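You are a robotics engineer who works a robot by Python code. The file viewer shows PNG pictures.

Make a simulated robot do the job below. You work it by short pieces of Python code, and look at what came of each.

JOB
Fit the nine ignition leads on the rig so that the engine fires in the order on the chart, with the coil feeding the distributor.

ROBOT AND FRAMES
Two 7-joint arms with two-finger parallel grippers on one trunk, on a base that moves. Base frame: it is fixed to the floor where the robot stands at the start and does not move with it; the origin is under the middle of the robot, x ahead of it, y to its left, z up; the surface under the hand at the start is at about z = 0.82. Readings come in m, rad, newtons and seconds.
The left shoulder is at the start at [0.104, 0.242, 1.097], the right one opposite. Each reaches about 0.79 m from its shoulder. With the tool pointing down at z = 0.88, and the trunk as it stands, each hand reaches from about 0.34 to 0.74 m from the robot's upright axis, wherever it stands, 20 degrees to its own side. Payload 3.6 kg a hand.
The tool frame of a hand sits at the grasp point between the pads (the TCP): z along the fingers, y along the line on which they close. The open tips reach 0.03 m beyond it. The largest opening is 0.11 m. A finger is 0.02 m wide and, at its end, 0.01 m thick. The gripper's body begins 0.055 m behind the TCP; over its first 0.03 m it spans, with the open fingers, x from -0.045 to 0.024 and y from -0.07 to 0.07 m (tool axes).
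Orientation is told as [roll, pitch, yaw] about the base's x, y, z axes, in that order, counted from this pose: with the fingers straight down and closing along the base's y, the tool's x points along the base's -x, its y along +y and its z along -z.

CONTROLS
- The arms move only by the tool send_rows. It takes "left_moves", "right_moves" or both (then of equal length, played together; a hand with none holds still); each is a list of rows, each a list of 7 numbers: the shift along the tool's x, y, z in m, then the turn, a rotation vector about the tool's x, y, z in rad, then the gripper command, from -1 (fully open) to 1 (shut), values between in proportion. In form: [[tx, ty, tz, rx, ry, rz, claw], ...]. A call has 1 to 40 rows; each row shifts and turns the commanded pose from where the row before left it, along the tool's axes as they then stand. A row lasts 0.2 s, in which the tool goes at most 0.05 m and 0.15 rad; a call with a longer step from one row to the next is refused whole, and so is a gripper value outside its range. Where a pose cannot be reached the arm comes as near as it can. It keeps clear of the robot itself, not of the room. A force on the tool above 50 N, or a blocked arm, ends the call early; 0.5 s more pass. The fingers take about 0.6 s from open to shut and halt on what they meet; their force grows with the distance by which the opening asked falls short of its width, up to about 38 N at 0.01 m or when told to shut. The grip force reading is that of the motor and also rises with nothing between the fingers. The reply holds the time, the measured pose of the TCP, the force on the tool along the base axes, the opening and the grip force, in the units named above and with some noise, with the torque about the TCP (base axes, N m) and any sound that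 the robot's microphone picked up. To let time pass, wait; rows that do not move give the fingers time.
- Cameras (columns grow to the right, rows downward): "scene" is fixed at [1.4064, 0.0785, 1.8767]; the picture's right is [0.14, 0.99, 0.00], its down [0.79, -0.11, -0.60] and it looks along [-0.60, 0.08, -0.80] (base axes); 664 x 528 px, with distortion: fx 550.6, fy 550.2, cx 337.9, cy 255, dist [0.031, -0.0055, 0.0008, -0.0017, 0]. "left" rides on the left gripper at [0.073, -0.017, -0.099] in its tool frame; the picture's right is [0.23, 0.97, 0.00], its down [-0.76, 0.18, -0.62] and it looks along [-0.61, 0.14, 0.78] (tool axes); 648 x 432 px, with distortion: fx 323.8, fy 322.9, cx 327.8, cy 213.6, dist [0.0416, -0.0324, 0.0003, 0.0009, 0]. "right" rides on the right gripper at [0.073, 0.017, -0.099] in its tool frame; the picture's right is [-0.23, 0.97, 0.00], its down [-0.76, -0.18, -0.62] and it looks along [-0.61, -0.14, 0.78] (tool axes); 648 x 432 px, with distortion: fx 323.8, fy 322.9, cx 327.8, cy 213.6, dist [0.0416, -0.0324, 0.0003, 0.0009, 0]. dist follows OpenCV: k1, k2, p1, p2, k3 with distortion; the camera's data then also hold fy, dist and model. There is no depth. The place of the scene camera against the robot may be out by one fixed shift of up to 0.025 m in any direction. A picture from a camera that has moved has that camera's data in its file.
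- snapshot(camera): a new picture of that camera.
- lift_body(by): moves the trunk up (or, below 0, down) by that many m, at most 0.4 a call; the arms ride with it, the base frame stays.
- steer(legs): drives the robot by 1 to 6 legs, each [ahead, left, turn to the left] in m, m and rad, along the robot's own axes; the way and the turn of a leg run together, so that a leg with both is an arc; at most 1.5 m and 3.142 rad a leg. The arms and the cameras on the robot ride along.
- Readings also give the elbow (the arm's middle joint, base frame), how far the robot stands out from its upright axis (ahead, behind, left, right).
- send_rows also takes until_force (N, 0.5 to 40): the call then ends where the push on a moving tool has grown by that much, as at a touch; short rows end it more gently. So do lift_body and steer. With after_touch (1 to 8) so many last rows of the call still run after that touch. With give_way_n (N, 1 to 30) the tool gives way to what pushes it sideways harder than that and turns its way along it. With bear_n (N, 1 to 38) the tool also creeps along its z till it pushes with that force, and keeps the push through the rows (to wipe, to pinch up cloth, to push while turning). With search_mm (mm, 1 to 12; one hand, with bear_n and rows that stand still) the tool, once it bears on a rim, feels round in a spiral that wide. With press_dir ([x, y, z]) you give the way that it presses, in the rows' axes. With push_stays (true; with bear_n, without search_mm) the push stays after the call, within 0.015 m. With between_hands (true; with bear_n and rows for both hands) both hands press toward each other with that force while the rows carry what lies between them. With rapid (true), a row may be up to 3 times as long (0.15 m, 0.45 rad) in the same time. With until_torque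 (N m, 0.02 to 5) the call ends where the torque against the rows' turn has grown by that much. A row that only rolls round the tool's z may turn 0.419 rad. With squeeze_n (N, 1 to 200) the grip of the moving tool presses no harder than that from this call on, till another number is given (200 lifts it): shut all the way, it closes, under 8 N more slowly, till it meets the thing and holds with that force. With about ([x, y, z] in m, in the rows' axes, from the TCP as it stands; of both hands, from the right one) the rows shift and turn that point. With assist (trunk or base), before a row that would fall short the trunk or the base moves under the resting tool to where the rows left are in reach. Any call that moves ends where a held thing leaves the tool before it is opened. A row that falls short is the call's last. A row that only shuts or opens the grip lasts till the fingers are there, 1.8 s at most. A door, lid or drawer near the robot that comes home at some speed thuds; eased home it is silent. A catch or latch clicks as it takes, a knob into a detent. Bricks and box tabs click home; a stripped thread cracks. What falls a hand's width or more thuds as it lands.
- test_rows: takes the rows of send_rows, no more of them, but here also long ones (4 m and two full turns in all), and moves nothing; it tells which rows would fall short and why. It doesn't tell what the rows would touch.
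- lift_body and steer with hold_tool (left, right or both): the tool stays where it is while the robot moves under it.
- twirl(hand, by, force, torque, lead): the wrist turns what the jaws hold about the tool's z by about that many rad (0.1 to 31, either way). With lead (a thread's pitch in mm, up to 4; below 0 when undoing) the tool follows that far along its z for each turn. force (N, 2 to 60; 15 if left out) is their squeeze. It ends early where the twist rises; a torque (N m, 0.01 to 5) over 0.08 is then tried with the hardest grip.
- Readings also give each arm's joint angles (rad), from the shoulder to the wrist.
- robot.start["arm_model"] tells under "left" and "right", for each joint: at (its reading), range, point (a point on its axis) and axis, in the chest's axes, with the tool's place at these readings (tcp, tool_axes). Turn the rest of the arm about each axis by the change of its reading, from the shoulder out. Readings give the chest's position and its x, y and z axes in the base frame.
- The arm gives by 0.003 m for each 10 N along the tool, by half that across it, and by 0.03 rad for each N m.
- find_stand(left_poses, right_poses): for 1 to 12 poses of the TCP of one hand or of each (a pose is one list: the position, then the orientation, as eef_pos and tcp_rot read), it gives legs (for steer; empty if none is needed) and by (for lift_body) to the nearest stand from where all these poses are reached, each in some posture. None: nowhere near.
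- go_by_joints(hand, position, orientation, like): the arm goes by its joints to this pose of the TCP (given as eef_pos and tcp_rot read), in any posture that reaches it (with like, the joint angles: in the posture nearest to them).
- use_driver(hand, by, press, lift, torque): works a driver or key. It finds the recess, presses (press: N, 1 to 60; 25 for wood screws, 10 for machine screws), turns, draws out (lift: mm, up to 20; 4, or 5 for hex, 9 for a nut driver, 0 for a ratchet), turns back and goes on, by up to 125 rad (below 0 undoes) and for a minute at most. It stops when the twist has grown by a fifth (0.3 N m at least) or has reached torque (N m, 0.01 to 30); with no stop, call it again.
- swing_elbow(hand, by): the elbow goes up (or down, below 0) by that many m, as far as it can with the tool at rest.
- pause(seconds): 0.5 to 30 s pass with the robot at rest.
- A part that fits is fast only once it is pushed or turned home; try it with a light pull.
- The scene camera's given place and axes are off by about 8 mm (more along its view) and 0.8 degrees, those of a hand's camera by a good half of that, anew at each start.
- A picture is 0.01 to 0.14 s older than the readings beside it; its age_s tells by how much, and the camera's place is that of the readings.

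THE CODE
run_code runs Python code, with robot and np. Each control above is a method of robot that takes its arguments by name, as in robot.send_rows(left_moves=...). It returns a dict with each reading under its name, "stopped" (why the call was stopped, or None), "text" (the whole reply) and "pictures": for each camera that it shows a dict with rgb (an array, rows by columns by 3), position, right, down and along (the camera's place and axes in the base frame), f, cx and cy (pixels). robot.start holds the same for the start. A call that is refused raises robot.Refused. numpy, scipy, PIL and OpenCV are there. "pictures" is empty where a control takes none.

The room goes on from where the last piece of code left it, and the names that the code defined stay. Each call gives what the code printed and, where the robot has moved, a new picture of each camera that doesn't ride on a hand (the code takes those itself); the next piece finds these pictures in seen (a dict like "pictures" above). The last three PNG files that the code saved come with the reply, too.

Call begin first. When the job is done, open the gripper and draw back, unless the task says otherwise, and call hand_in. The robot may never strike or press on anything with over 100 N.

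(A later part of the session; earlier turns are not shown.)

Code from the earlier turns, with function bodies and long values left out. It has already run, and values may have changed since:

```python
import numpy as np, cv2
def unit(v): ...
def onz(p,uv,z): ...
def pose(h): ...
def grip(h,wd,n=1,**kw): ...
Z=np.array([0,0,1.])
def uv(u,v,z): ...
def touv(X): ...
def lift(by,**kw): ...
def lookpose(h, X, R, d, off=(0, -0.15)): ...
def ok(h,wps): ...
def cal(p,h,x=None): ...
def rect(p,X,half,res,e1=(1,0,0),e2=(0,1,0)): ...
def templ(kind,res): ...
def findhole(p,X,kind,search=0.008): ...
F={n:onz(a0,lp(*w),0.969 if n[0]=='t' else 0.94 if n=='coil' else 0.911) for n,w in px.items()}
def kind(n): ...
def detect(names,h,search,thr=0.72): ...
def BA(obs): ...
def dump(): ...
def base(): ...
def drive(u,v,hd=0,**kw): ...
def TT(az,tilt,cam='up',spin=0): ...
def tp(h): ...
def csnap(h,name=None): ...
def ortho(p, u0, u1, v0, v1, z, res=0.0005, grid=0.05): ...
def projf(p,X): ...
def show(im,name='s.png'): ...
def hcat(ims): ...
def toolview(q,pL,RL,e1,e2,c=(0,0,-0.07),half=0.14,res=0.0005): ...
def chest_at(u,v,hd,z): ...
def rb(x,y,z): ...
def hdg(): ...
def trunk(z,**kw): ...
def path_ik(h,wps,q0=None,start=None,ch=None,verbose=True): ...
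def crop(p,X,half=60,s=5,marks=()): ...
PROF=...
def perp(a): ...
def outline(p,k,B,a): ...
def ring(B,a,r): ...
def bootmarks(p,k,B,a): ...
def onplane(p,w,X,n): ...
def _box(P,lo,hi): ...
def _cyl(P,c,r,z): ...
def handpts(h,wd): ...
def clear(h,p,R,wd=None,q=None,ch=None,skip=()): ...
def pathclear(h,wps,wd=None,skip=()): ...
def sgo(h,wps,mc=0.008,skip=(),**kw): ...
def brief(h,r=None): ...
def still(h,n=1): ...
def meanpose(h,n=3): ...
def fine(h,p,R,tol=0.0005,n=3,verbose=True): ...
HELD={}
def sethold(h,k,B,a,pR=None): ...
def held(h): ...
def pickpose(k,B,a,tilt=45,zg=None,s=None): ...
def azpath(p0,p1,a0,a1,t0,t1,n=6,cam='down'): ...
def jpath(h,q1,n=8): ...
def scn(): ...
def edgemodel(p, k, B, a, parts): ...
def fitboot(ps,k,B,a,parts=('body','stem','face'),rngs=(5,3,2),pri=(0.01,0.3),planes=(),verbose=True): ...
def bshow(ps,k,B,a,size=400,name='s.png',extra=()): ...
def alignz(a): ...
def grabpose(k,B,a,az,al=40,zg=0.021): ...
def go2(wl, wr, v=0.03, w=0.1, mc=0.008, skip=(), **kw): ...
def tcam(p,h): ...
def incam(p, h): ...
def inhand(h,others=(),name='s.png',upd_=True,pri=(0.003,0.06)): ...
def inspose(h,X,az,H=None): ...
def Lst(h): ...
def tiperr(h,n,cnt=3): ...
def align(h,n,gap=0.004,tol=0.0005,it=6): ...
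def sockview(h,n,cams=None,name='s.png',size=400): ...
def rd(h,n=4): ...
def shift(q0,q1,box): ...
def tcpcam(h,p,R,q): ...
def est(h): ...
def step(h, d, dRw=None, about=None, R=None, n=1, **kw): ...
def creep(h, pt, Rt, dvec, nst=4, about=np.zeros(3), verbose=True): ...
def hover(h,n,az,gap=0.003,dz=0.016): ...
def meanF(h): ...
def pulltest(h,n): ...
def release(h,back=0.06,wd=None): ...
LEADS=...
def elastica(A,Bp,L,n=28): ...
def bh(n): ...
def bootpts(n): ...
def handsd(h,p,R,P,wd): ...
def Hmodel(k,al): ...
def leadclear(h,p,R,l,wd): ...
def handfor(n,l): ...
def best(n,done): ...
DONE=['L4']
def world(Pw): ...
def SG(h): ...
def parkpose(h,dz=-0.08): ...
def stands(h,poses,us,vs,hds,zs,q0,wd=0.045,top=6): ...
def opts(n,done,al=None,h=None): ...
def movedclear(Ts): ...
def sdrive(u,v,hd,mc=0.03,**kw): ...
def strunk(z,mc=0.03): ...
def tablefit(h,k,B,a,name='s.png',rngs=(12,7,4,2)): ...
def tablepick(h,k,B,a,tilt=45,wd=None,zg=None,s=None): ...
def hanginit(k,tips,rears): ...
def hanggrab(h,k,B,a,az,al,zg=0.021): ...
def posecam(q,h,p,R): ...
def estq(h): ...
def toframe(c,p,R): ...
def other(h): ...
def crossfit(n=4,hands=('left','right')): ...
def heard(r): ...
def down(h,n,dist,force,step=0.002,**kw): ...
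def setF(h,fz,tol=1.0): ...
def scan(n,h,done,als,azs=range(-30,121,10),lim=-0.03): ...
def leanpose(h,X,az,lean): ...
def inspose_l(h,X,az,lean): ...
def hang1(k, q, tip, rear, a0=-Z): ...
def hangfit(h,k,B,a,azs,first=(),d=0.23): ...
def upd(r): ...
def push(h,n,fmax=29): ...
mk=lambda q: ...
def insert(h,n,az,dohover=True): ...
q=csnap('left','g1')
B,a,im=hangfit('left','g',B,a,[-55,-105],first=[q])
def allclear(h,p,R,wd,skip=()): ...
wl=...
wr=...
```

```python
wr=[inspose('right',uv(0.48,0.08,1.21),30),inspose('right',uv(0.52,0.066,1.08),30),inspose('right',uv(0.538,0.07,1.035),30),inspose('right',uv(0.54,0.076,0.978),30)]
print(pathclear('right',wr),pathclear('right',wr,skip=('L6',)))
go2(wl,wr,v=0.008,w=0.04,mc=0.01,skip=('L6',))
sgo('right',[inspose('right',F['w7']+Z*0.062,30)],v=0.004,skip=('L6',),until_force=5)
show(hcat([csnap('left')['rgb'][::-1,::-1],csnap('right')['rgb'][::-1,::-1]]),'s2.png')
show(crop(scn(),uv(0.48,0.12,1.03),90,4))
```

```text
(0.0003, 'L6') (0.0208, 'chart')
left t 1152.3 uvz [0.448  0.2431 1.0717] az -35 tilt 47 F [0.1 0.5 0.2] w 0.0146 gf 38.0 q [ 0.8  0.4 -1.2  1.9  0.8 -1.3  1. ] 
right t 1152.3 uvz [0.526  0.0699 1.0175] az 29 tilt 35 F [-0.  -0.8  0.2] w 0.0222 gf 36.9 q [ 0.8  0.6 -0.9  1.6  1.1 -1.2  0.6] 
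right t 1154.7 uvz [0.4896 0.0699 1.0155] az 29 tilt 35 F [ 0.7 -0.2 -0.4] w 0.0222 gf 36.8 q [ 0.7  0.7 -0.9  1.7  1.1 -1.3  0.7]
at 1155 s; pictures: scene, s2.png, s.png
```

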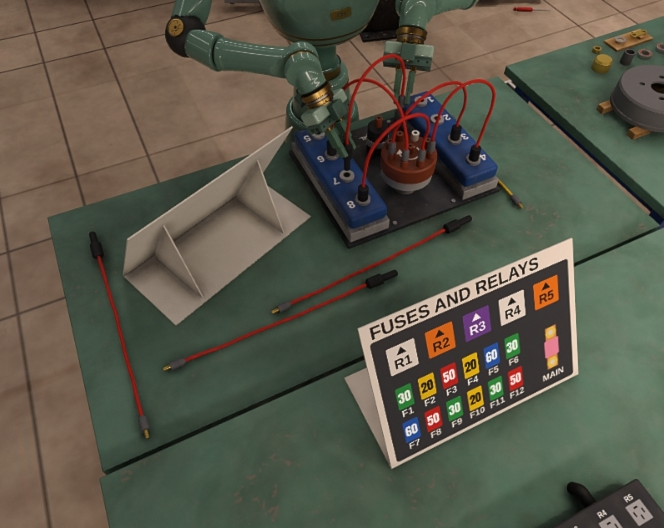

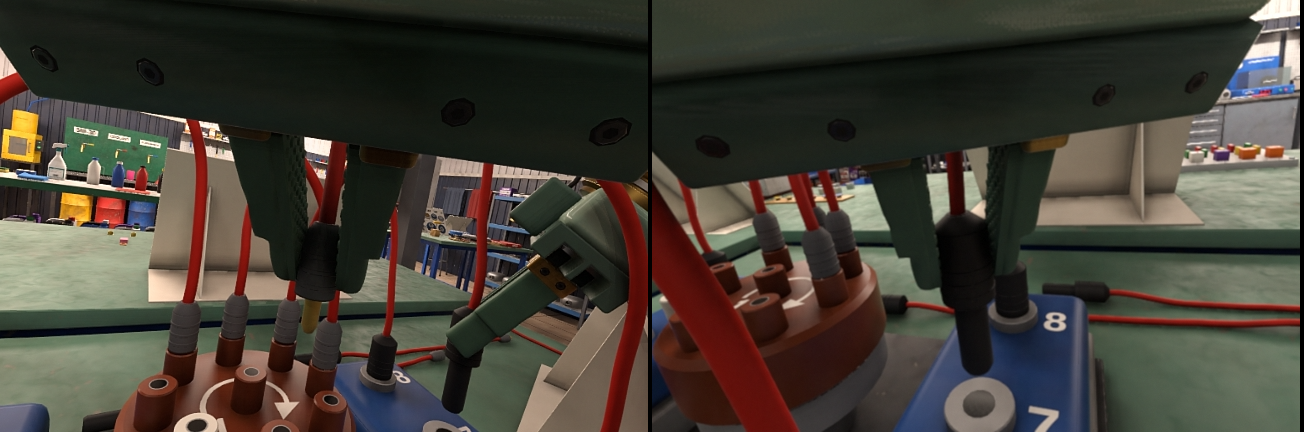

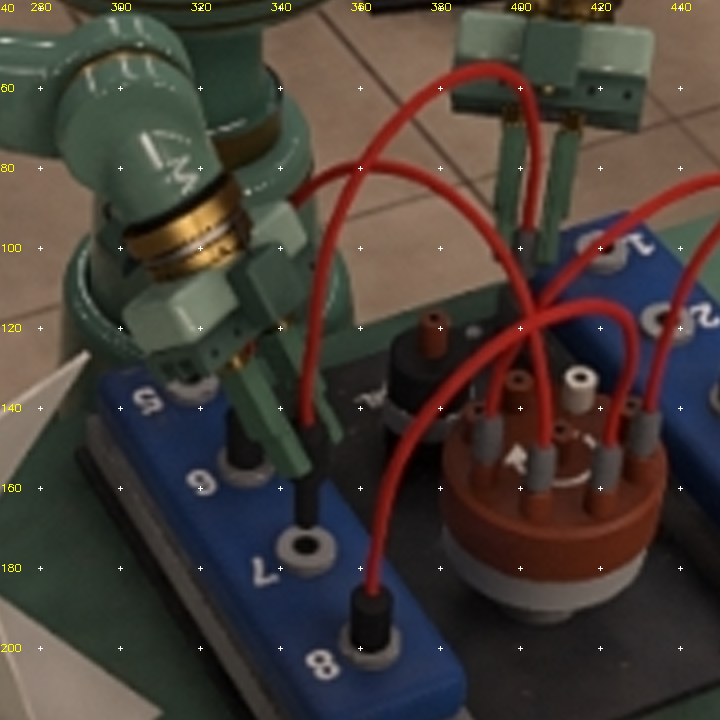

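```python
SOFT=[]
def hover(h,n,az,gap=0.003,dz=0.016):
    H=HELD[h]; p,R=inspose(h,F[n]+Z*(Lst(h)+gap),az)
    sgo(h,[(p+Z*dz,R)],v=0.008,w=0.05,mc=0.002,skip=tuple(SOFT))
    creep(h,p,R,-Z*dz,4,H['B']+H['a']*Lst(h))
SOFT=['L6']
s=insert('right','w7',30)
show(crop(scn(),uv(0.48,0.12,1.03),90,3))
```

```text
right t 1155.4 uvz [0.4871 0.0719 1.0134] az 29 tilt 35 F [ 0.6 -0.6 -1.1] w 0.0222 gf 37.2 q [ 0.7  0.7 -0.9  1.7  1.1 -1.3  0.7] 
creep: last correction mm [-0.   0.2  0.2] total [ 0.4 -0.5  1.3]
   [ 0.6 -1.1 36.9] F [0.3 0.2 0.7] 
   [-0.4  0.5 27.4] F [-0.8 -0.4  0.8] 
   [ 0.2 -1.1 19.9] F [-0.6 -0.8  5.3] 
   [-1.7 -0.1 15.8] F [-1.6 -0.9 14.2] 
   [-1.2  0.1  6.3] F [-0.4  1.1 14.3] 
   [-0.6 -0.7  3.8] F [ 0.2  1.1 14.5] 
   >> heard: snap 1174.2
SNAP w7
   [-0.1  0.3  0.4] F [ 1.1  0.2 16.7] 
pull test w7 F -8.4 rise mm -0.0 face mm 0.5 back to [0.6 2.8 1.5]
at 1189 s; pictures: scene, ins_w7.png, s.png
```

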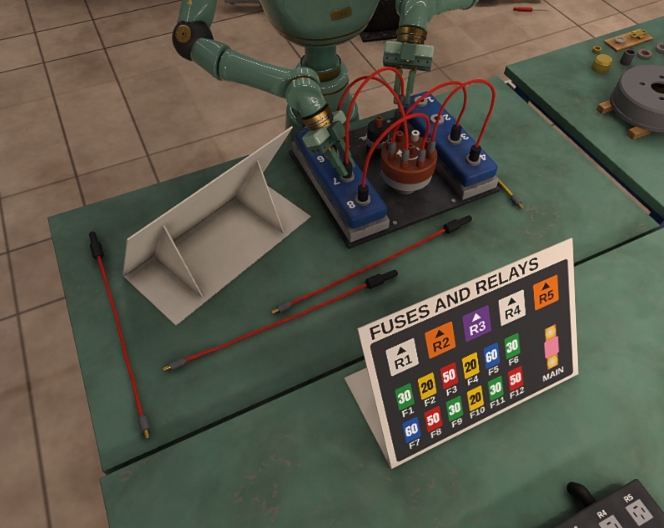

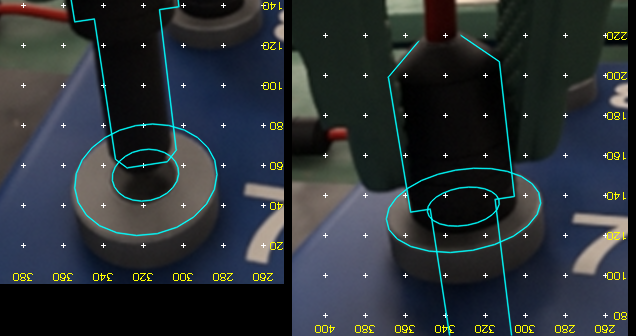

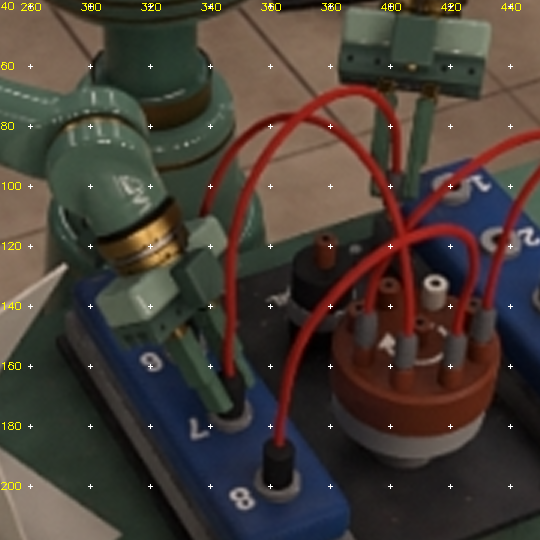

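```python
grip('right',0.036,3); HELD.pop('right')
p,R=pose('right')
w=[(p+uv(-0.004,-0.004,0.05),R),(p+uv(-0.008,-0.009,0.10),R),(p+uv(-0.02,-0.02,0.16),R)]
print(pathclear('right',w,skip=('L6','w7')))
r=sgo('right',w,v=0.005,skip=('L6','w7'),until_force=4,mc=0.005)
im=crop(scn(),uv(0.48,0.12,1.08),90,3)
if not r['stopped']:
    r=sgo('right',[(p+uv(-0.05,-0.05,0.26),R)],v=0.008,skip=('L6',),until_force=4)
show(hcat([im,csnap('left')['rgb'][::-1,::-1]]))
```

```text
right t 1189.5 uvz [0.4862 0.0698 0.9534] az 30 tilt 35 F [ 0.  -0.6  0.6] w 0.036 gf 0.0 q [ 0.6  0.6 -0.9  1.6  1.  -1.1  0.6] 
(0.0199, 'chart')
right t 1197.0 uvz [0.4657 0.0502 1.1116] az 30 tilt 35 F [-0.9 -0.   0.1] w 0.036 gf 0.0 q [ 0.8  0.8 -0.9  2.   1.3 -1.5  0.8] 
right t 1201.8 uvz [0.4385 0.0211 1.215 ] az 31 tilt 35 F [ 0.2 -0.1 -0.4] w 0.036 gf 0.0 q [ 1.   1.  -0.8  2.1  1.7 -1.7  1. ]
at 1202 s; pictures: scene, s.png
```

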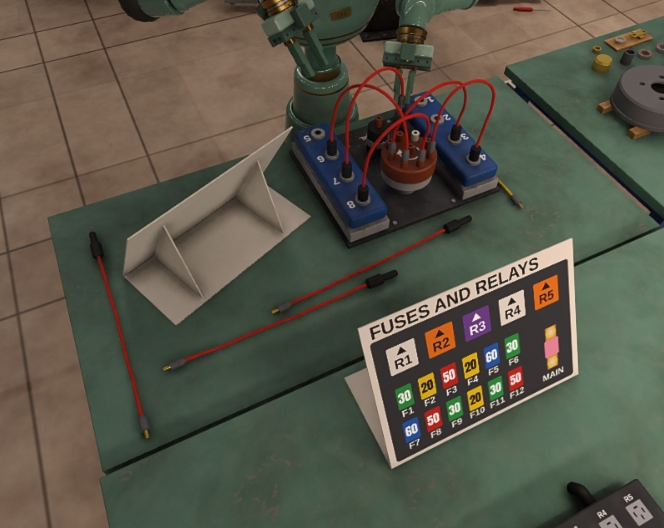

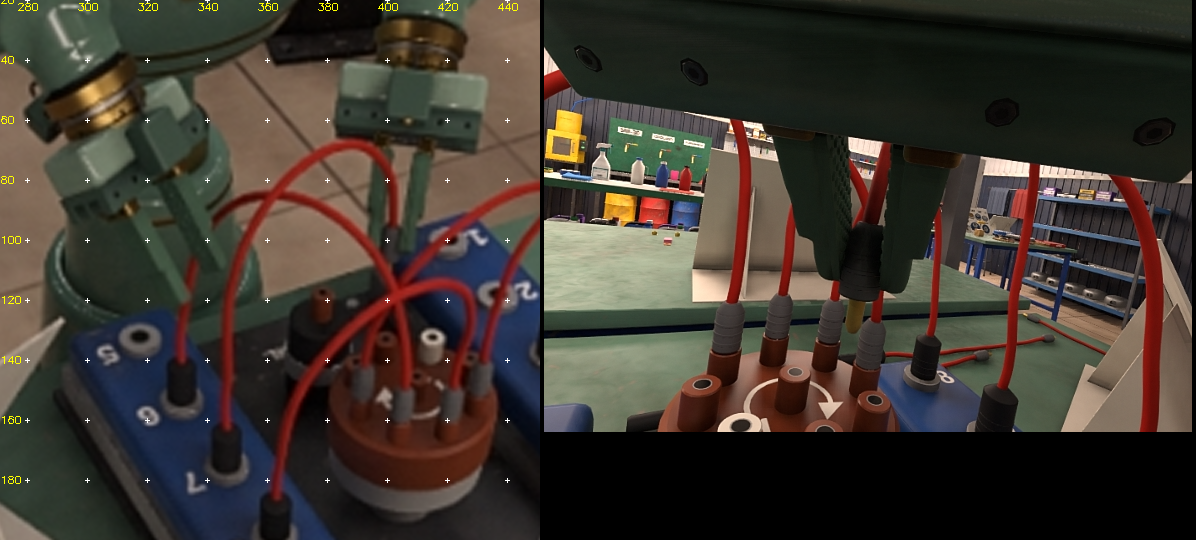

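```python
SOFT=[]
sgo('right',[(uv(0.35,-0.06,1.29),TT(60,35,'down'))],v=0.02)
s=insert('left','t6',-30)
if s:
    release('left'); DONE.append('L7')
    sgo('left',[(uv(0.38,0.27,1.10),TT(-35,45,'down'))],v=0.015,mc=0.0)
    grip('left',0.11); show(csnap('left')['rgb'][::-1,::-1])
    sgo('left',[(uv(0.34,0.42,1.26),TT(-55,35,'down'))],v=0.02,mc=0.0)
```

```text
right t 1204.0 uvz [ 0.3492 -0.0584  1.2898] az 59 tilt 35 F [-0.4  0.  -0.9] w 0.036 gf 0.0 q [ 0.9  1.4 -0.5  2.1  2.4 -1.6  0.2] 
left t 1206.0 uvz [0.4745 0.2042 1.0374] az -30 tilt 48 F [-0.4 -0.4 -1. ] w 0.0146 gf 38.3 q [ 0.8  0.2 -1.2  1.6  0.6 -1.2  1.1] 
creep: last correction mm [-0.1 -0.1  0.5] total [ 0.5  0.9 -0.1]
   [-0.5 -0.8 10.5] F [-1.8 -0.4  3.5] 
   [-0.2  0.3  5.6] F [ 0.7 -0.7  4. ] 
   [-0.5  0.3  4.1] F [-2.3  1.1  8.2] 
   [ 0.1 -0.7  3.5] F [ 0.9 -0.3 13.8] 
   >> heard: snap 1218.5
   [-0.2 -1.  -0.5] F [-1.9  1.9 13.8]  heard: snap
SNAP t6
   [-0.3 -1.  -0.5] F [-1.8  2.1 19.8] 
pull test t6 F -5.5 rise mm -1.1 face mm -1.6 back to [ 1.8 -0.8  1.6]
left t 1233.7 uvz [0.4745 0.2058 1.0003] az -30 tilt 47 F [ 0.4 -0.1 -0.2] w 0.0254 gf 0.1 q [ 0.8  0.2 -1.2  1.5  0.5 -1.1  1. ] 
left t 1237.1 uvz [0.4242 0.2358 1.0415] az -30 tilt 47 F [-0.6 -0.1 -0.2] w 0.0254 gf 0.0 q [ 0.7  0.4 -1.2  1.9  0.6 -1.4  1.2] 
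left t 1238.8 uvz [0.3786 0.2691 1.0993] az -35 tilt 45 F [0.3 0.1 0. ] w 0.0254 gf 0.0 q [ 0.7  0.5 -1.1  2.2  0.9 -1.6  1.2] 
left t 1239.8 uvz [0.3786 0.2693 1.0991] az -35 tilt 45 F [-1.   0.3 -0.8] w 0.1096 gf 0.1 q [ 0.7  0.5 -1.1  2.2  0.9 -1.6  1.2] 
left t 1242.8 uvz [0.3414 0.4203 1.2601] az -55 tilt 35 F [ 1.1 -0.1  0.5] w 0.1096 gf 0.0 q [ 1.1  1.1 -0.8  2.3  2.  -1.7  0.7]
at 1243 s; pictures: scene, ins_t6.png, s.png
```

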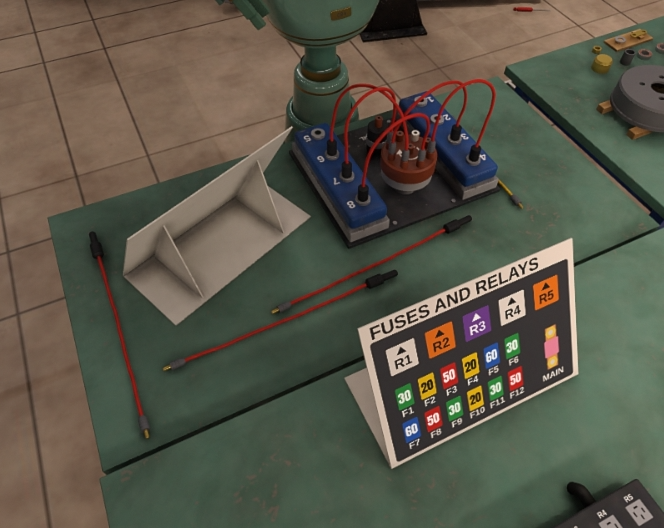

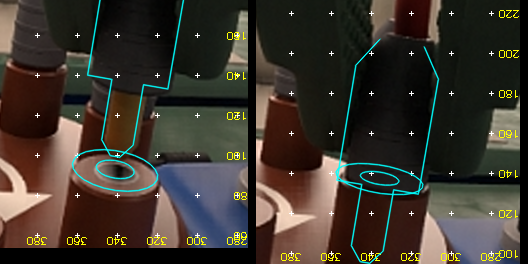

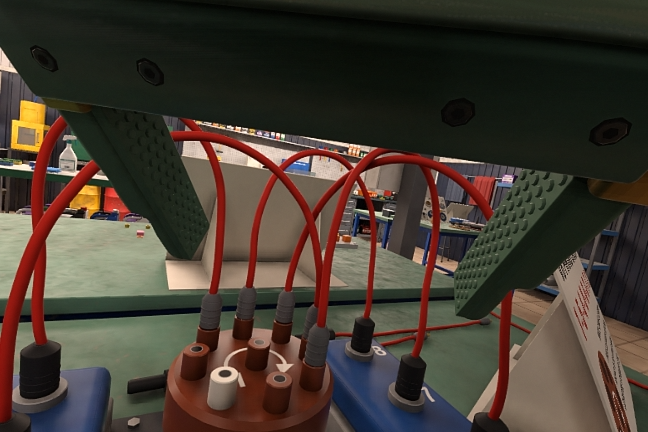

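```python
def scan2(n,h,done,als,azs,lim=-0.03):
    scan(n,h,done,als,azs=[a*(-1 if h=='left' else 1) for a in azs],lim=lim)
scan2('tc','left',DONE,[45,55],range(-60,21,10),-0.002)
scan2('coil','right',DONE,[45],range(0,91,15),0)
scan2('t1','left',DONE+['Lc'],[45,55,65],range(-100,21,10),-0.008)
scan2('t1','left',DONE,[55],range(-100,21,10),-0.008)
B=uv(0.697,0.4625,0.8285); a=unit(uv(1,-0.06,0))
p,R=pickpose('g',B,a,tilt=0,zg=0.0225,s=-0.013); print(clear('left',p,R,0.03,skip=('table',)))
o=stands('left',[(p+Z*0.1,R),(p,R)],[0.02],[0.35,0.45],[-20,-35],[1.25],[1.1,0.8,-1.1,1.2,2.2,-2.0,-1.5])
```

```text
tc left ['L6', 'L3', 'L7'] -30/45: -20/45:[boot_t610] -10/45:[boot_t66]L7+5 0/45:[boot_t65]L7-1 -40/55:L3+4 -30/55: -20/55:[boot_t610] -10/55:[boot_t66] 0/55:[boot_t62]L7+4
coil right ['L6', 'L3', 'L7'] 0/45: 15/45: 30/45: 45/45: 60/45: 75/45:
t1 left ['L6', 'L3', 'L7', 'Lc'] -20/45:L3-2,Lc+3 -10/45:L3+7,Lc-6 -30/55:L3-6 -20/55:L3+3 -10/55:Lc-2 -30/65:[t011]L3-2 -20/65: -10/65:Lc+1
t1 left ['L6', 'L3', 'L7'] -30/55:L3-6 -20/55:L3+3 -10/55: 0/55: 10/55:[boot_t211] 20/55:[boot_t27]L7-1
(0.0108, 'bankL')
(0.02, 0.45, -35, 1.25, 0.99, (0.059, 'L4'), [1.02, 0.76, -1.08, 1.1, 1.65, -1.64, -1.84])
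(0.02, 0.35, -35, 1.25, 0.97, (0.055, 'L4'), [0.87, 0.99, -0.99, 1.23, 1.69, -1.58, -1.97])
(0.02, 0.35, -20, 1.25, 0.78, (0.045, 'L4'), [1.11, 0.51, -1.05, 0.81, 1.57, -1.66, -2.13])
(0.02, 0.45, -20, 1.25, 0.39, (0.043, 'L4'), [1.22, 0.18, -1.05, 0.43, 1.47, -1.59, -2.18])
at 1243 s; pictures: none, as the robot has not moved
```

```python
sgo('left',[(uv(0.38,0.50,1.26),TT(-70,20,'down'))])
strunk(1.42)
sdrive(0.02,0.45,-30)
sgo('left',[(uv(0.64,0.58,1.22),TT(-140,0,'down')),(uv(0.68,0.56,1.15),TT(-180,0,'down'))])
strunk(1.25)
sgo('left',[(uv(0.73,0.50,0.96),R),(p+Z*0.09+a*0.06,R)]); grip('left',0.05,2)
B,a=tablefit('left','g',B,a)
```

```text
left t 1244.1 uvz [0.3811 0.4982 1.2594] az -71 tilt 20 F [-0.2  0.7 -1.1] w 0.1096 gf 0.1 q [ 1.3  1.  -0.9  2.   2.4 -2.   0.4] 
chest [-0.0982, 0.2212, 1.4183] [0.9507, 0.3095, -0.0196] None
base uv [0.0265 0.4457] -30.1 None
left t 1252.1 uvz [0.6817 0.56   1.1462] az -68 tilt 0 F [-0.7 -0.4 -0.1] w 0.1096 gf 0.0 q [ 1.1  0.9 -0.9  1.2  1.9 -2.  -1.7] 
chest [-0.0783, 0.4305, 1.2511] [0.9712, -0.2182, -0.0958] None
left t 1256.2 uvz [0.7466 0.4586 0.9409] az 176 tilt 0 F [ 0.  -0.2  0. ] w 0.1096 gf 0.0 q [ 1.3  0.4 -0.9  0.6  1.6 -1.9 -2.1] 
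left t 1256.9 uvz [0.7454 0.4601 0.9388] az 176 tilt 0 F [ 0.1  0.8 -0.9] w 0.0497 gf 0.1 q [ 1.3  0.4 -0.9  0.6  1.6 -1.9 -2.1] 
fit g [0.6867 0.4668 0.8284] [ 0.9473 -0.3205  0.0007] med res 0.30 n 29 / 38
at 1257 s; pictures: scene, s.png
```

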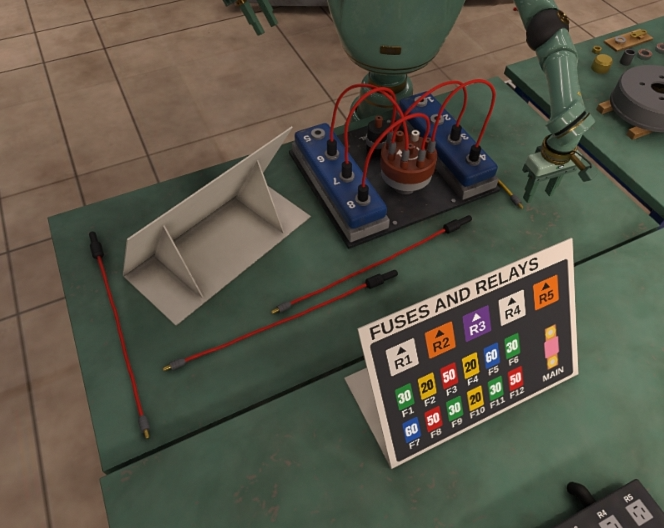

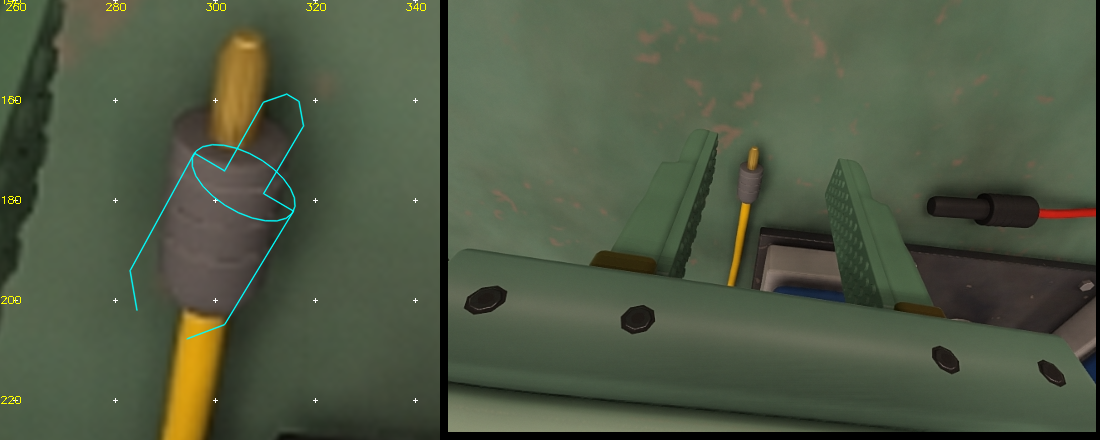

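```python
def tableinit(h,k,tip,rear):
    q=csnap(h); z=0.82+PROF[k][2][1]; t,r=onz(q,tip,z),onz(q,rear,z); a=unit(t-r); L=PROF[k][5][0]-PROF[k][0][0]
    print('len',np.linalg.norm(t-r)); return tablefit(h,k,(t+r)/2+a*(L/2-PROF[k][5][0]),a,rngs=(3,2),name='s2.png')
B,a=tableinit('left','g',(306,146),(298,203))
assert abs(touv(a)[1])<0.15
_=tablepick('left','g',B,a,tilt=0,wd=0.032,zg=0.0225,s=-0.012)
```

```text
len 0.0498822926096992
fit g [0.6934 0.4693 0.8284] [1.     0.0074 0.0036] med res 0.27 n 36 / 38
left t 1257.7 uvz [0.7468 0.4587 0.9407] az 176 tilt 0 F [-1.   1.1  0.2] w 0.0316 gf 0.0 q [ 1.3  0.4 -0.9  0.6  1.6 -1.9 -2.1] 
left t 1259.2 uvz [0.6791 0.4682 0.8856] az -13 tilt 0 F [ 0.5  0.5 -0.6] w 0.0316 gf 0.0 q [ 1.   0.6 -0.9  1.1  1.6 -1.8 -1.7] 
fit g [0.6955 0.4692 0.8284] [1.     0.0035 0.0062] med res 0.24 n 37 / 38
creep: last correction mm [-0.3 -0.  -0.4] total [ 3.7 -0.4  0.9]
left t 1264.0 uvz [0.6841 0.4694 0.8499] az 0 tilt 0 F [-0.2  0.9  1.2] w 0.0315 gf 0.0 q [ 1.   0.6 -0.9  1.   1.5 -1.7 -1.8] stopped in row 9 (left hand): the force on the tool changed by as much as was asked; the commanded pose now lies on the row's line, as far along as the tool got
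off plan mm [ 0.7  0.4 -0.2]
left t 1265.7 uvz [0.6846 0.4702 0.8509] az -0 tilt 0 F [-0.3 -0.2 -0.5] w 0.0143 gf 38.0 q [ 1.   0.6 -0.9  1.   1.5 -1.7 -1.8] 
in hand [0.0112 0.0003 0.0224] [ 1.    -0.002  0.003] alpha 89.8
left t 1267.8 uvz [0.6859 0.4687 0.8911] az 0 tilt 0 F [ 0.3  0.3 -0.2] w 0.0143 gf 38.1 q [ 1.   0.6 -0.9  1.1  1.6 -1.9 -1.7] 
left in hand B [0.0118 0.0001 0.0207] dB mm [ 0.6  0.1 -1.7] a [ 0.9943 -0.012  -0.1061] alpha 96.1 tip [ 0.0277 -0.0001  0.019 ]
at 1268 s; pictures: scene, s2.png, s.png
```

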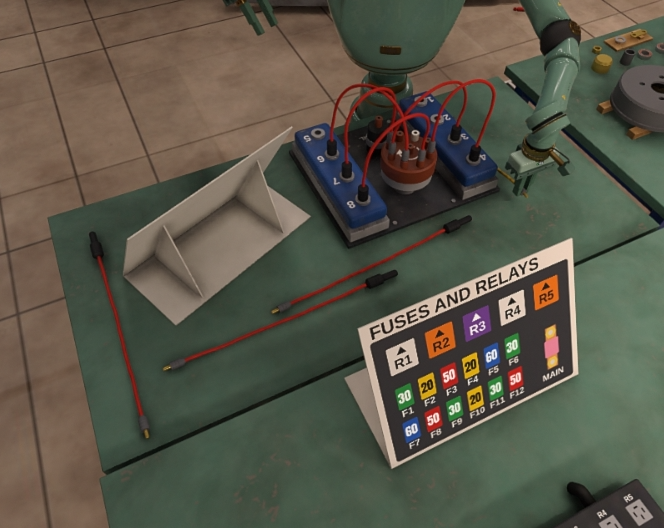

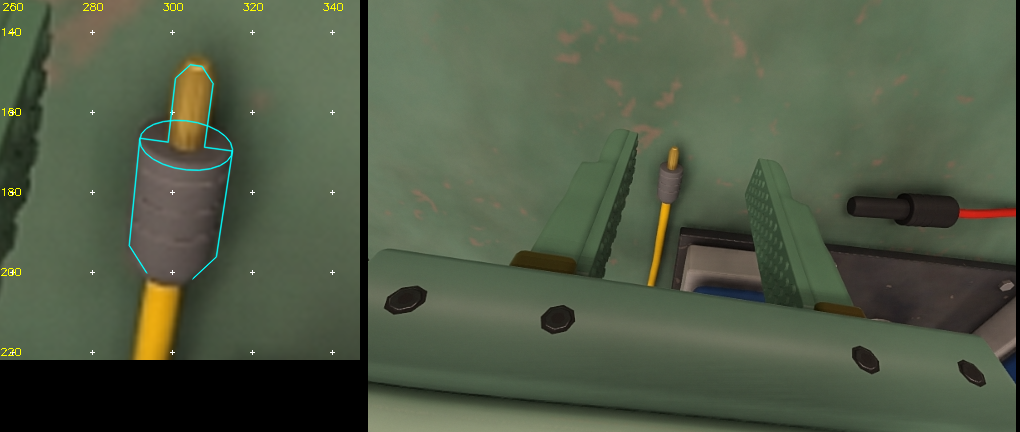

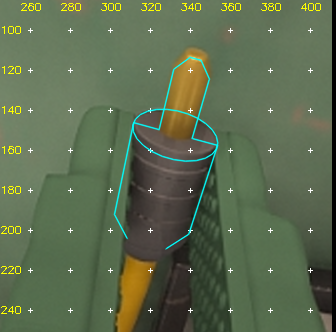

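```python
sgo('left',[(uv(0.68,0.53,0.95),None),(uv(0.64,0.58,1.12),TT(-180,0,'down'))],v=0.012,w=0.06)
strunk(1.58)
sgo('left',[(uv(0.62,0.58,1.48),TT(-125,15,'down'))],v=0.012,w=0.06)
sdrive(-0.13,0.2,0)
sgo('left',[(uv(0.33,0.52,1.49),TT(-90,25,'down')),(uv(0.32,0.35,1.50),TT(-90,35,'down'))],v=0.012,w=0.05)
R=TT(80,35,'down'); X=uv(0.32,0.20,1.24)
sgo('right',[(lookpose('right',X,R,0.30,(0,-0.25)),R)],v=0.02); grip('right',0.11)
upd(robot.pause(seconds=8))
q=csnap('right','g1'); show(q['rgb'],'s2.png')
```

```text
left t 1272.9 uvz [0.6375 0.5818 1.1192] az 124 tilt 0 F [-0.5 -0.   0. ] w 0.0143 gf 38.0 q [ 1.4  1.1 -1.   1.6  2.4 -2.4 -1.2] 
chest [-0.1103, 0.4364, 1.5794] [0.9757, -0.2192, -0.0017] None
left t 1281.8 uvz [0.6208 0.58   1.4811] az -124 tilt 15 F [ 0.3  0.2 -0.9] w 0.0143 gf 38.0 q [ 1.6  1.1 -1.3  1.4  2.6 -2.2 -0.5] 
base uv [-0.1308  0.2136] 0.2 None
left t 1292.7 uvz [0.3188 0.3485 1.5021] az -90 tilt 35 F [-0.4 -0.6 -0.1] w 0.0143 gf 37.9 q [ 1.5  0.8 -1.2  1.7  2.4 -1.7 -0.2] 
right t 1295.9 uvz [0.2856 0.0638 1.3563] az 80 tilt 35 F [-1.2 -0.6  0.1] w 0.036 gf 0.1 q [ 0.8  0.8 -0.8  2.   1.9 -1.6 -0. ] 
right t 1296.6 uvz [0.2849 0.0644 1.3552] az 80 tilt 35 F [-0.5  0.7 -0.2] w 0.11 gf 0.1 q [ 0.8  0.8 -0.8  2.   1.9 -1.6 -0. ]
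at 1305 s; pictures: scene, s2.png
```

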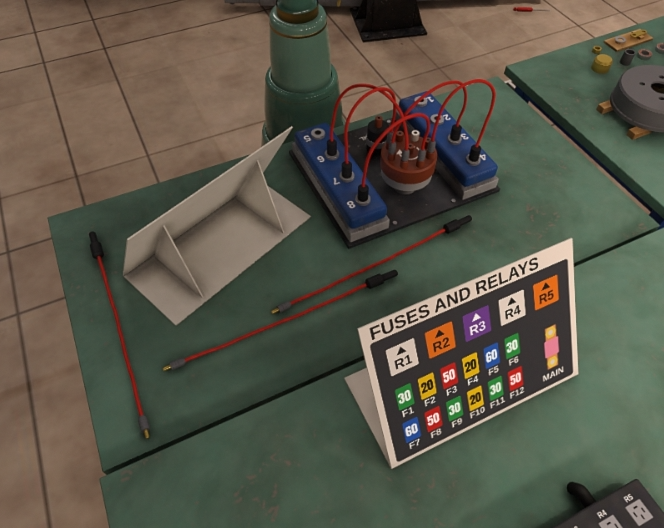

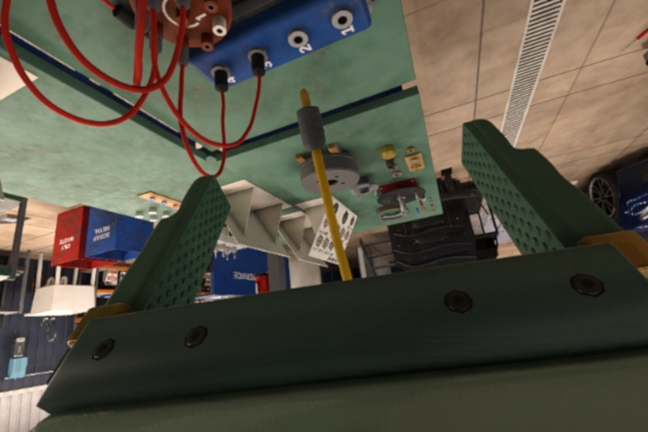

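```python
B,a=hang1('g',q,(304,89),(316,150),a0=unit(uv(0,-0.25,-1)))
B,a,im=hangfit('right','g',B,a,[55,110],first=[q]); show(im)
```

```text
fit g [0.3185 0.14   1.2519] [-0.0181 -0.2718 -0.9622] med res 0.19 n 37 / 38
fit g [0.3189 0.1412 1.2515] [-0.0224 -0.2646 -0.9641] med res 0.26 n 74 / 76
fit g [0.3182 0.14   1.2522] [-0.0104 -0.2565 -0.9665] med res 0.26 n 111 / 114
at 1309 s; pictures: scene, s.png
```

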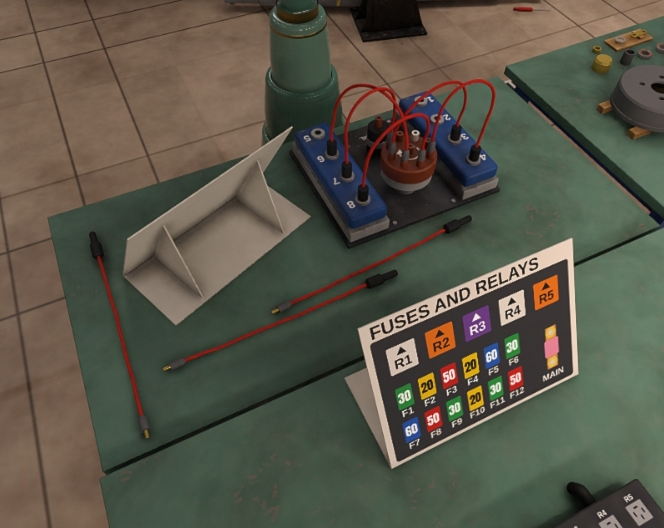

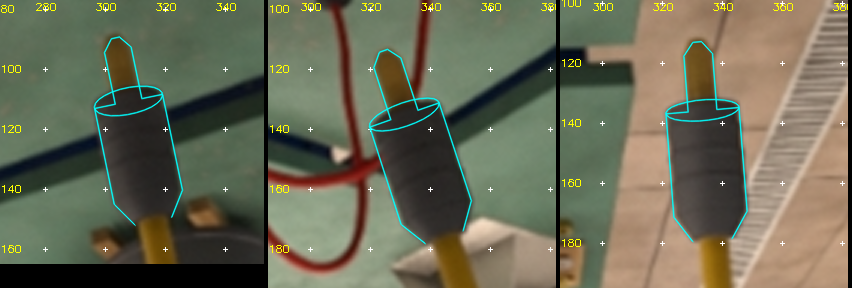

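```python
im2=hanggrab('right','g',B,a,88,45); show(im2)
wl=[inspose_l('left',uv(0.32,0.35,1.37),-90,35),inspose_l('left',uv(0.31,0.34,1.25),-90,18)]
wr=[inspose_l('right',uv(0.31,0.13,1.36),88,28),inspose_l('right',uv(0.30,0.13,1.47),88,42)]
go2(wl,wr,v=0.01,w=0.05)
grip('left',0.03,2); grip('left',0.11,2); HELD.pop('left')
sgo('left',[(pose('left')[0]+uv(-0.01,0.10,0.02),None)],v=0.015)
sgo('right',[inspose_l('right',uv(0.22,0.13,1.47),38,42)],v=0.008,w=0.04)
R=TT(-50,35,'down'); X=uv(0.385,0.26,1.24)
sgo('left',[(lookpose('left',X,R,0.28,(0,-0.25)),R)],v=0.02)
upd(robot.pause(seconds=10))
q=csnap('left','g1'); show(q['rgb'],'s2.png')
```

```text
right t 1310.2 uvz [0.3408 0.0632 1.3294] az 110 tilt 35 F [ 0.3 -0.4  0.6] w 0.0499 gf 0.1 q [ 1.   0.6 -0.9  1.4  2.2 -1.9 -0.6] 
creep: last correction mm [ 0.1  0.  -0. ] total [-0.2 -0.3  1.4]
right t 1315.7 uvz [0.3169 0.1346 1.2872] az 89 tilt 30 F [-0.1 -0.2 -0.1] w 0.0144 gf 38.7 q [ 0.9  0.5 -1.   1.7  1.8 -1.6 -0.2] 
in hand [ 0.0127 -0.001   0.0327] [ 0.7081 -0.0026  0.7061] alpha 45.1
right in hand B [0.0126 0.0002 0.0334] dB mm [-0.1  0.2  0.8] a [0.7507 0.0022 0.6607] alpha 48.6 tip [0.0246 0.0002 0.044 ]
left t 1321.0 uvz [0.3098 0.3569 1.2668] az -90 tilt 72 F [-0.8 -1.1  0.5] w 0.0143 gf 37.9 q [ 0.7  0.7 -0.9  1.4  2.6 -1.2 -1.3] 
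right t 1321.0 uvz [0.3015 0.1413 1.5029] az 81 tilt 3 F [ 0.4  0.2 -0.7] w 0.0144 gf 38.1 q [ 1.7  0.4 -1.3  1.6  2.5 -2.2  0.5] 
left t 1321.7 uvz [0.3093 0.3575 1.2669] az -90 tilt 72 F [ 0.4  0.4 -0.5] w 0.0306 gf 0.1 q [ 0.7  0.7 -0.9  1.4  2.6 -1.2 -1.3] 
left t 1322.7 uvz [0.3103 0.3572 1.267 ] az -90 tilt 72 F [ 0.3  0.5 -1.1] w 0.1098 gf 0.0 q [ 0.7  0.7 -0.9  1.4  2.6 -1.2 -1.3] 
left t 1324.9 uvz [0.2999 0.458  1.2879] az -90 tilt 72 F [0.1 0.4 0.5] w 0.1098 gf 0.0 q [ 0.5  0.8 -0.6  1.3  2.7 -1.6 -1.1] 
right t 1329.6 uvz [0.2286 0.1387 1.5034] az 32 tilt 3 F [ 0.  -0.3 -0.2] w 0.0144 gf 37.6 q [ 1.9  0.5 -1.6  1.9  2.5 -1.9  1.4] 
left t 1332.1 uvz [0.2988 0.3491 1.3431] az -50 tilt 35 F [-1.1 -0.7  0.6] w 0.1098 gf 0.1 q [ 0.9  0.9 -1.   2.1  1.5 -1.4  0.6]
at 1342 s; pictures: scene, s.png, s2.png
```

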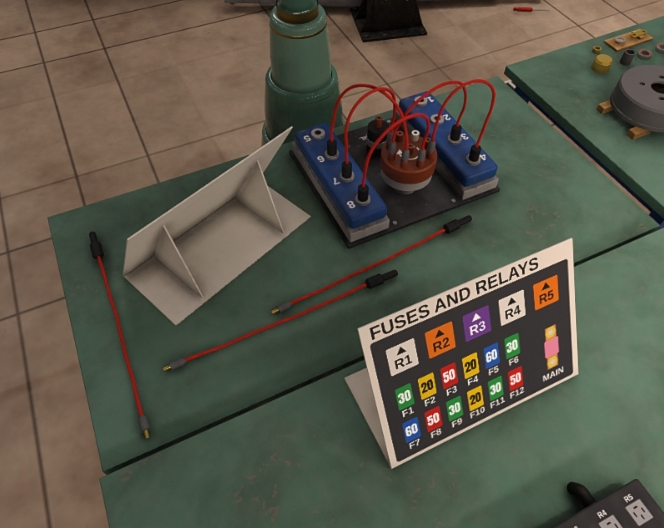

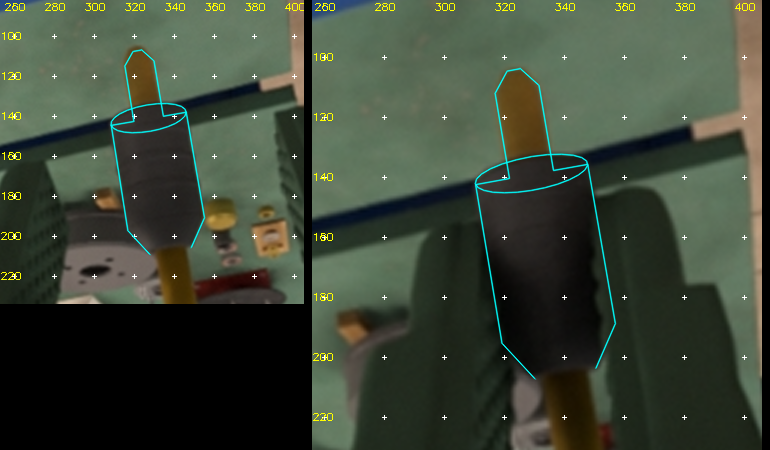

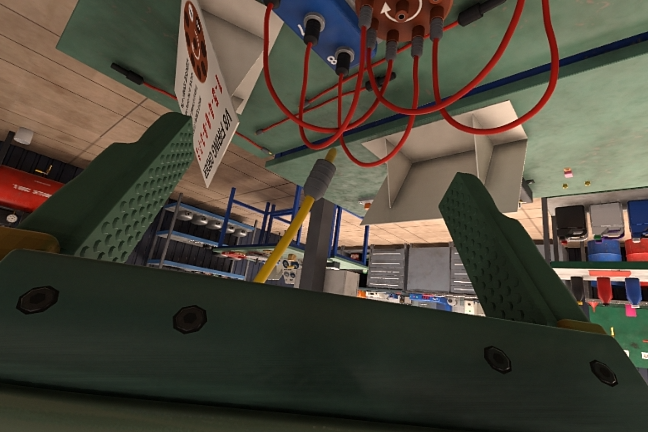

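```python
B,a=hang1('g',q,(334,148),(309,198),a0=unit(uv(0.24,0.19,-1)))
B,a,im=hangfit('left','g',B,a,[-35,-5],first=[q])
p,R=grabpose('g',B,a,-8,52); print(touv(p),ok('left',[(p,R)]))
im2=hanggrab('left','g',B,a,-8,52)
go2([inspose('left',uv(0.38,0.29,1.26),-25),inspose('left',uv(0.37,0.31,1.26),-45)],[inspose_l('right',uv(0.28,0.14,1.38),42,22),inspose('right',uv(0.35,0.16,1.26),45)],v=0.01,w=0.05)
show(hcat([im[:,-290:],crossfit()]))
```

```text
fit g [0.3835 0.2649 1.2699] [ 0.1856  0.2104 -0.9598] med res 0.12 n 38 / 38
fit g [0.3841 0.2642 1.27  ] [ 0.2155  0.175  -0.9607] med res 0.24 n 75 / 76
fit g [0.3836 0.2644 1.2707] [ 0.2069  0.1809 -0.9615] med res 0.25 n 111 / 114
[0.3615 0.2617 1.2959] (True, 'every row is in reach')
left t 1346.7 uvz [0.3023 0.2669 1.3482] az -5 tilt 35 F [-0.5 -1.  -0.7] w 0.0501 gf 0.1 q [ 1.   0.4 -1.2  2.1  1.3 -2.1  2. ] 
creep: last correction mm [-0.4  0.7  0. ] total [-0.3  2.7 -0.5]
left t 1352.4 uvz [0.3616 0.2622 1.296 ] az -1 tilt 63 F [ 0.4 -0.4 -0.1] w 0.0144 gf 37.3 q [ 1.   0.4 -1.6  1.9  0.4 -1.7  1.9] 
in hand [ 0.0134 -0.0009  0.0315] [ 0.7887 -0.0024  0.6148] alpha 52.1
left in hand B [ 0.015  -0.0003  0.0301] dB mm [ 1.6 -0.3 -1.4] a [ 0.8546 -0.007   0.5192] alpha 58.7 tip [ 0.0287 -0.0004  0.0384]
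left t 1357.9 uvz [0.3596 0.3223 1.2897] az -45 tilt 52 F [ 0.5 -0.5 -0.4] w 0.0144 gf 37.9 q [ 1.3  0.8 -1.9  1.9  0.7 -0.5  1. ] 
right t 1357.9 uvz [0.3388 0.1501 1.2925] az 45 tilt 45 F [-0.5 -1.1  0.1] w 0.0144 gf 38.4 q [ 1.   0.7 -1.4  1.9  1.  -1.   0.8] 
left tip moved mm [-0.4 -0.   1. ] sd [0.5 0.1 0.7] alpha 52.1 -> 51.5 B [0.0132 0.0001 0.0324]
right tip moved mm [-0.6  0.2  1.3] sd [1.  0.1 0.5] alpha 45.1 -> 44.3 B [0.0123 0.0001 0.0339]
at 1360 s; pictures: scene, s.png
```

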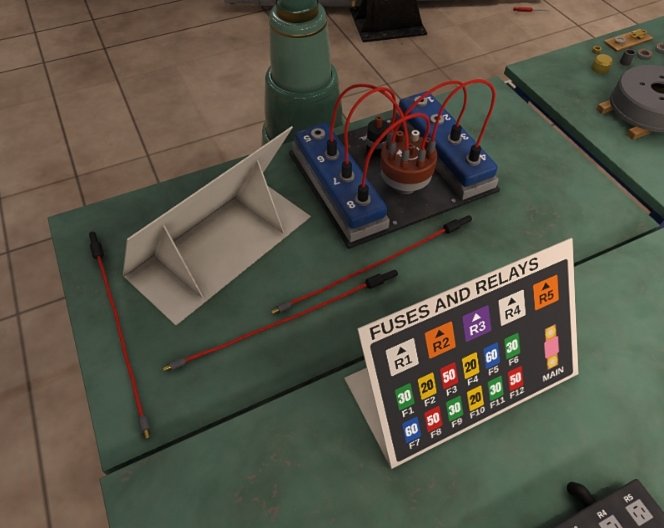

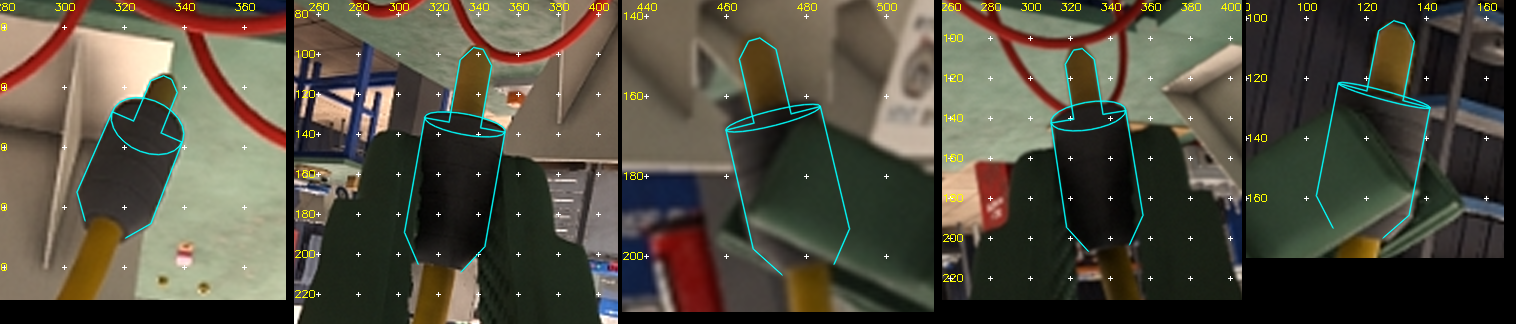

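```python
trunk(1.32,hold_tool='both')
drive(-0.09,0.23,0,hold_tool='both')
wl=[inspose('left',uv(0.43,0.29,1.14),-33),inspose('left',uv(0.465,0.266,1.02),-30),inspose('left',uv(0.505,0.243,1.008),-30)]
wr=[inspose('right',uv(0.34,0.17,1.15),45),inspose('right',uv(0.34,0.18,1.04),45),inspose('right',uv(0.345,0.19,1.02),45)]
for h,w in(('left',wl),('right',wr)): print(pathclear(h,w),ok(h,w))
go2(wl,wr,v=0.01,w=0.05,mc=0.005)
s=insert('left','tc',-30)
show(crop(scn(),uv(0.48,0.24,1.03),90,3))
```

```text
chest [-0.1681, 0.1662, 1.3155] [0.9517, 0.3017, -0.0569] None
base uv [-0.0896  0.2247] 0.1 None
(0.0173, 'L3') (True, 'every row is in reach')
(0.0689, 'L6') (True, 'every row is in reach')
left t 1373.0 uvz [0.4886 0.2512 1.0401] az -30 tilt 51 F [ 0.3  0.6 -0.5] w 0.0144 gf 38.7 q [ 1.5  0.4 -1.9  1.6  0.7 -0.8  1.6] 
right t 1373.0 uvz [0.3335 0.1787 1.054 ] az 45 tilt 45 F [ 0.1 -0.9 -0.4] w 0.0144 gf 38.0 q [ 1.1  0.7 -1.4  2.2  0.9 -1.2  1.1] 
left t 1373.9 uvz [0.5087 0.2406 1.034 ] az -30 tilt 51 F [ 0.   0.1 -0.6] w 0.0144 gf 38.1 q [ 1.5  0.3 -2.   1.5  0.7 -0.7  1.5] 
creep: last correction mm [0.  0.4 0.2] total [-1.3  0.7  1.1]
   [-0.4  1.4 14.3] F [-1.2  1.1 -0.2] stop
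   [-0.1  1.2 12.3] F [-2.1  0.8 -0.1] stop
   [-0.3  1.3 11.1] F [-1.1  0.5  2.9] 
   [-1.1 -0.1  7.6] F [-1.6 -0.   3.5] 
   [-1.8  1.2  6.8] F [ 1.1 -1.6  7.5] 
   [-0.6  0.3  4. ] F [-0.2 -0.4 11.6] 
   >> heard: snap 1389.4
   [-1.4  1.4  1.1] F [ 0.8 -0.4 11.2]  heard: snap
SNAP tc
   [-1.3  1.4  1.1] F [ 0.2  0.6 16.8] 
pull test tc F -4.2 rise mm -1.6 face mm 0.9 back to [-0.8  0.4  1.6]
at 1412 s; pictures: scene, ins_tc.png, s.png
```

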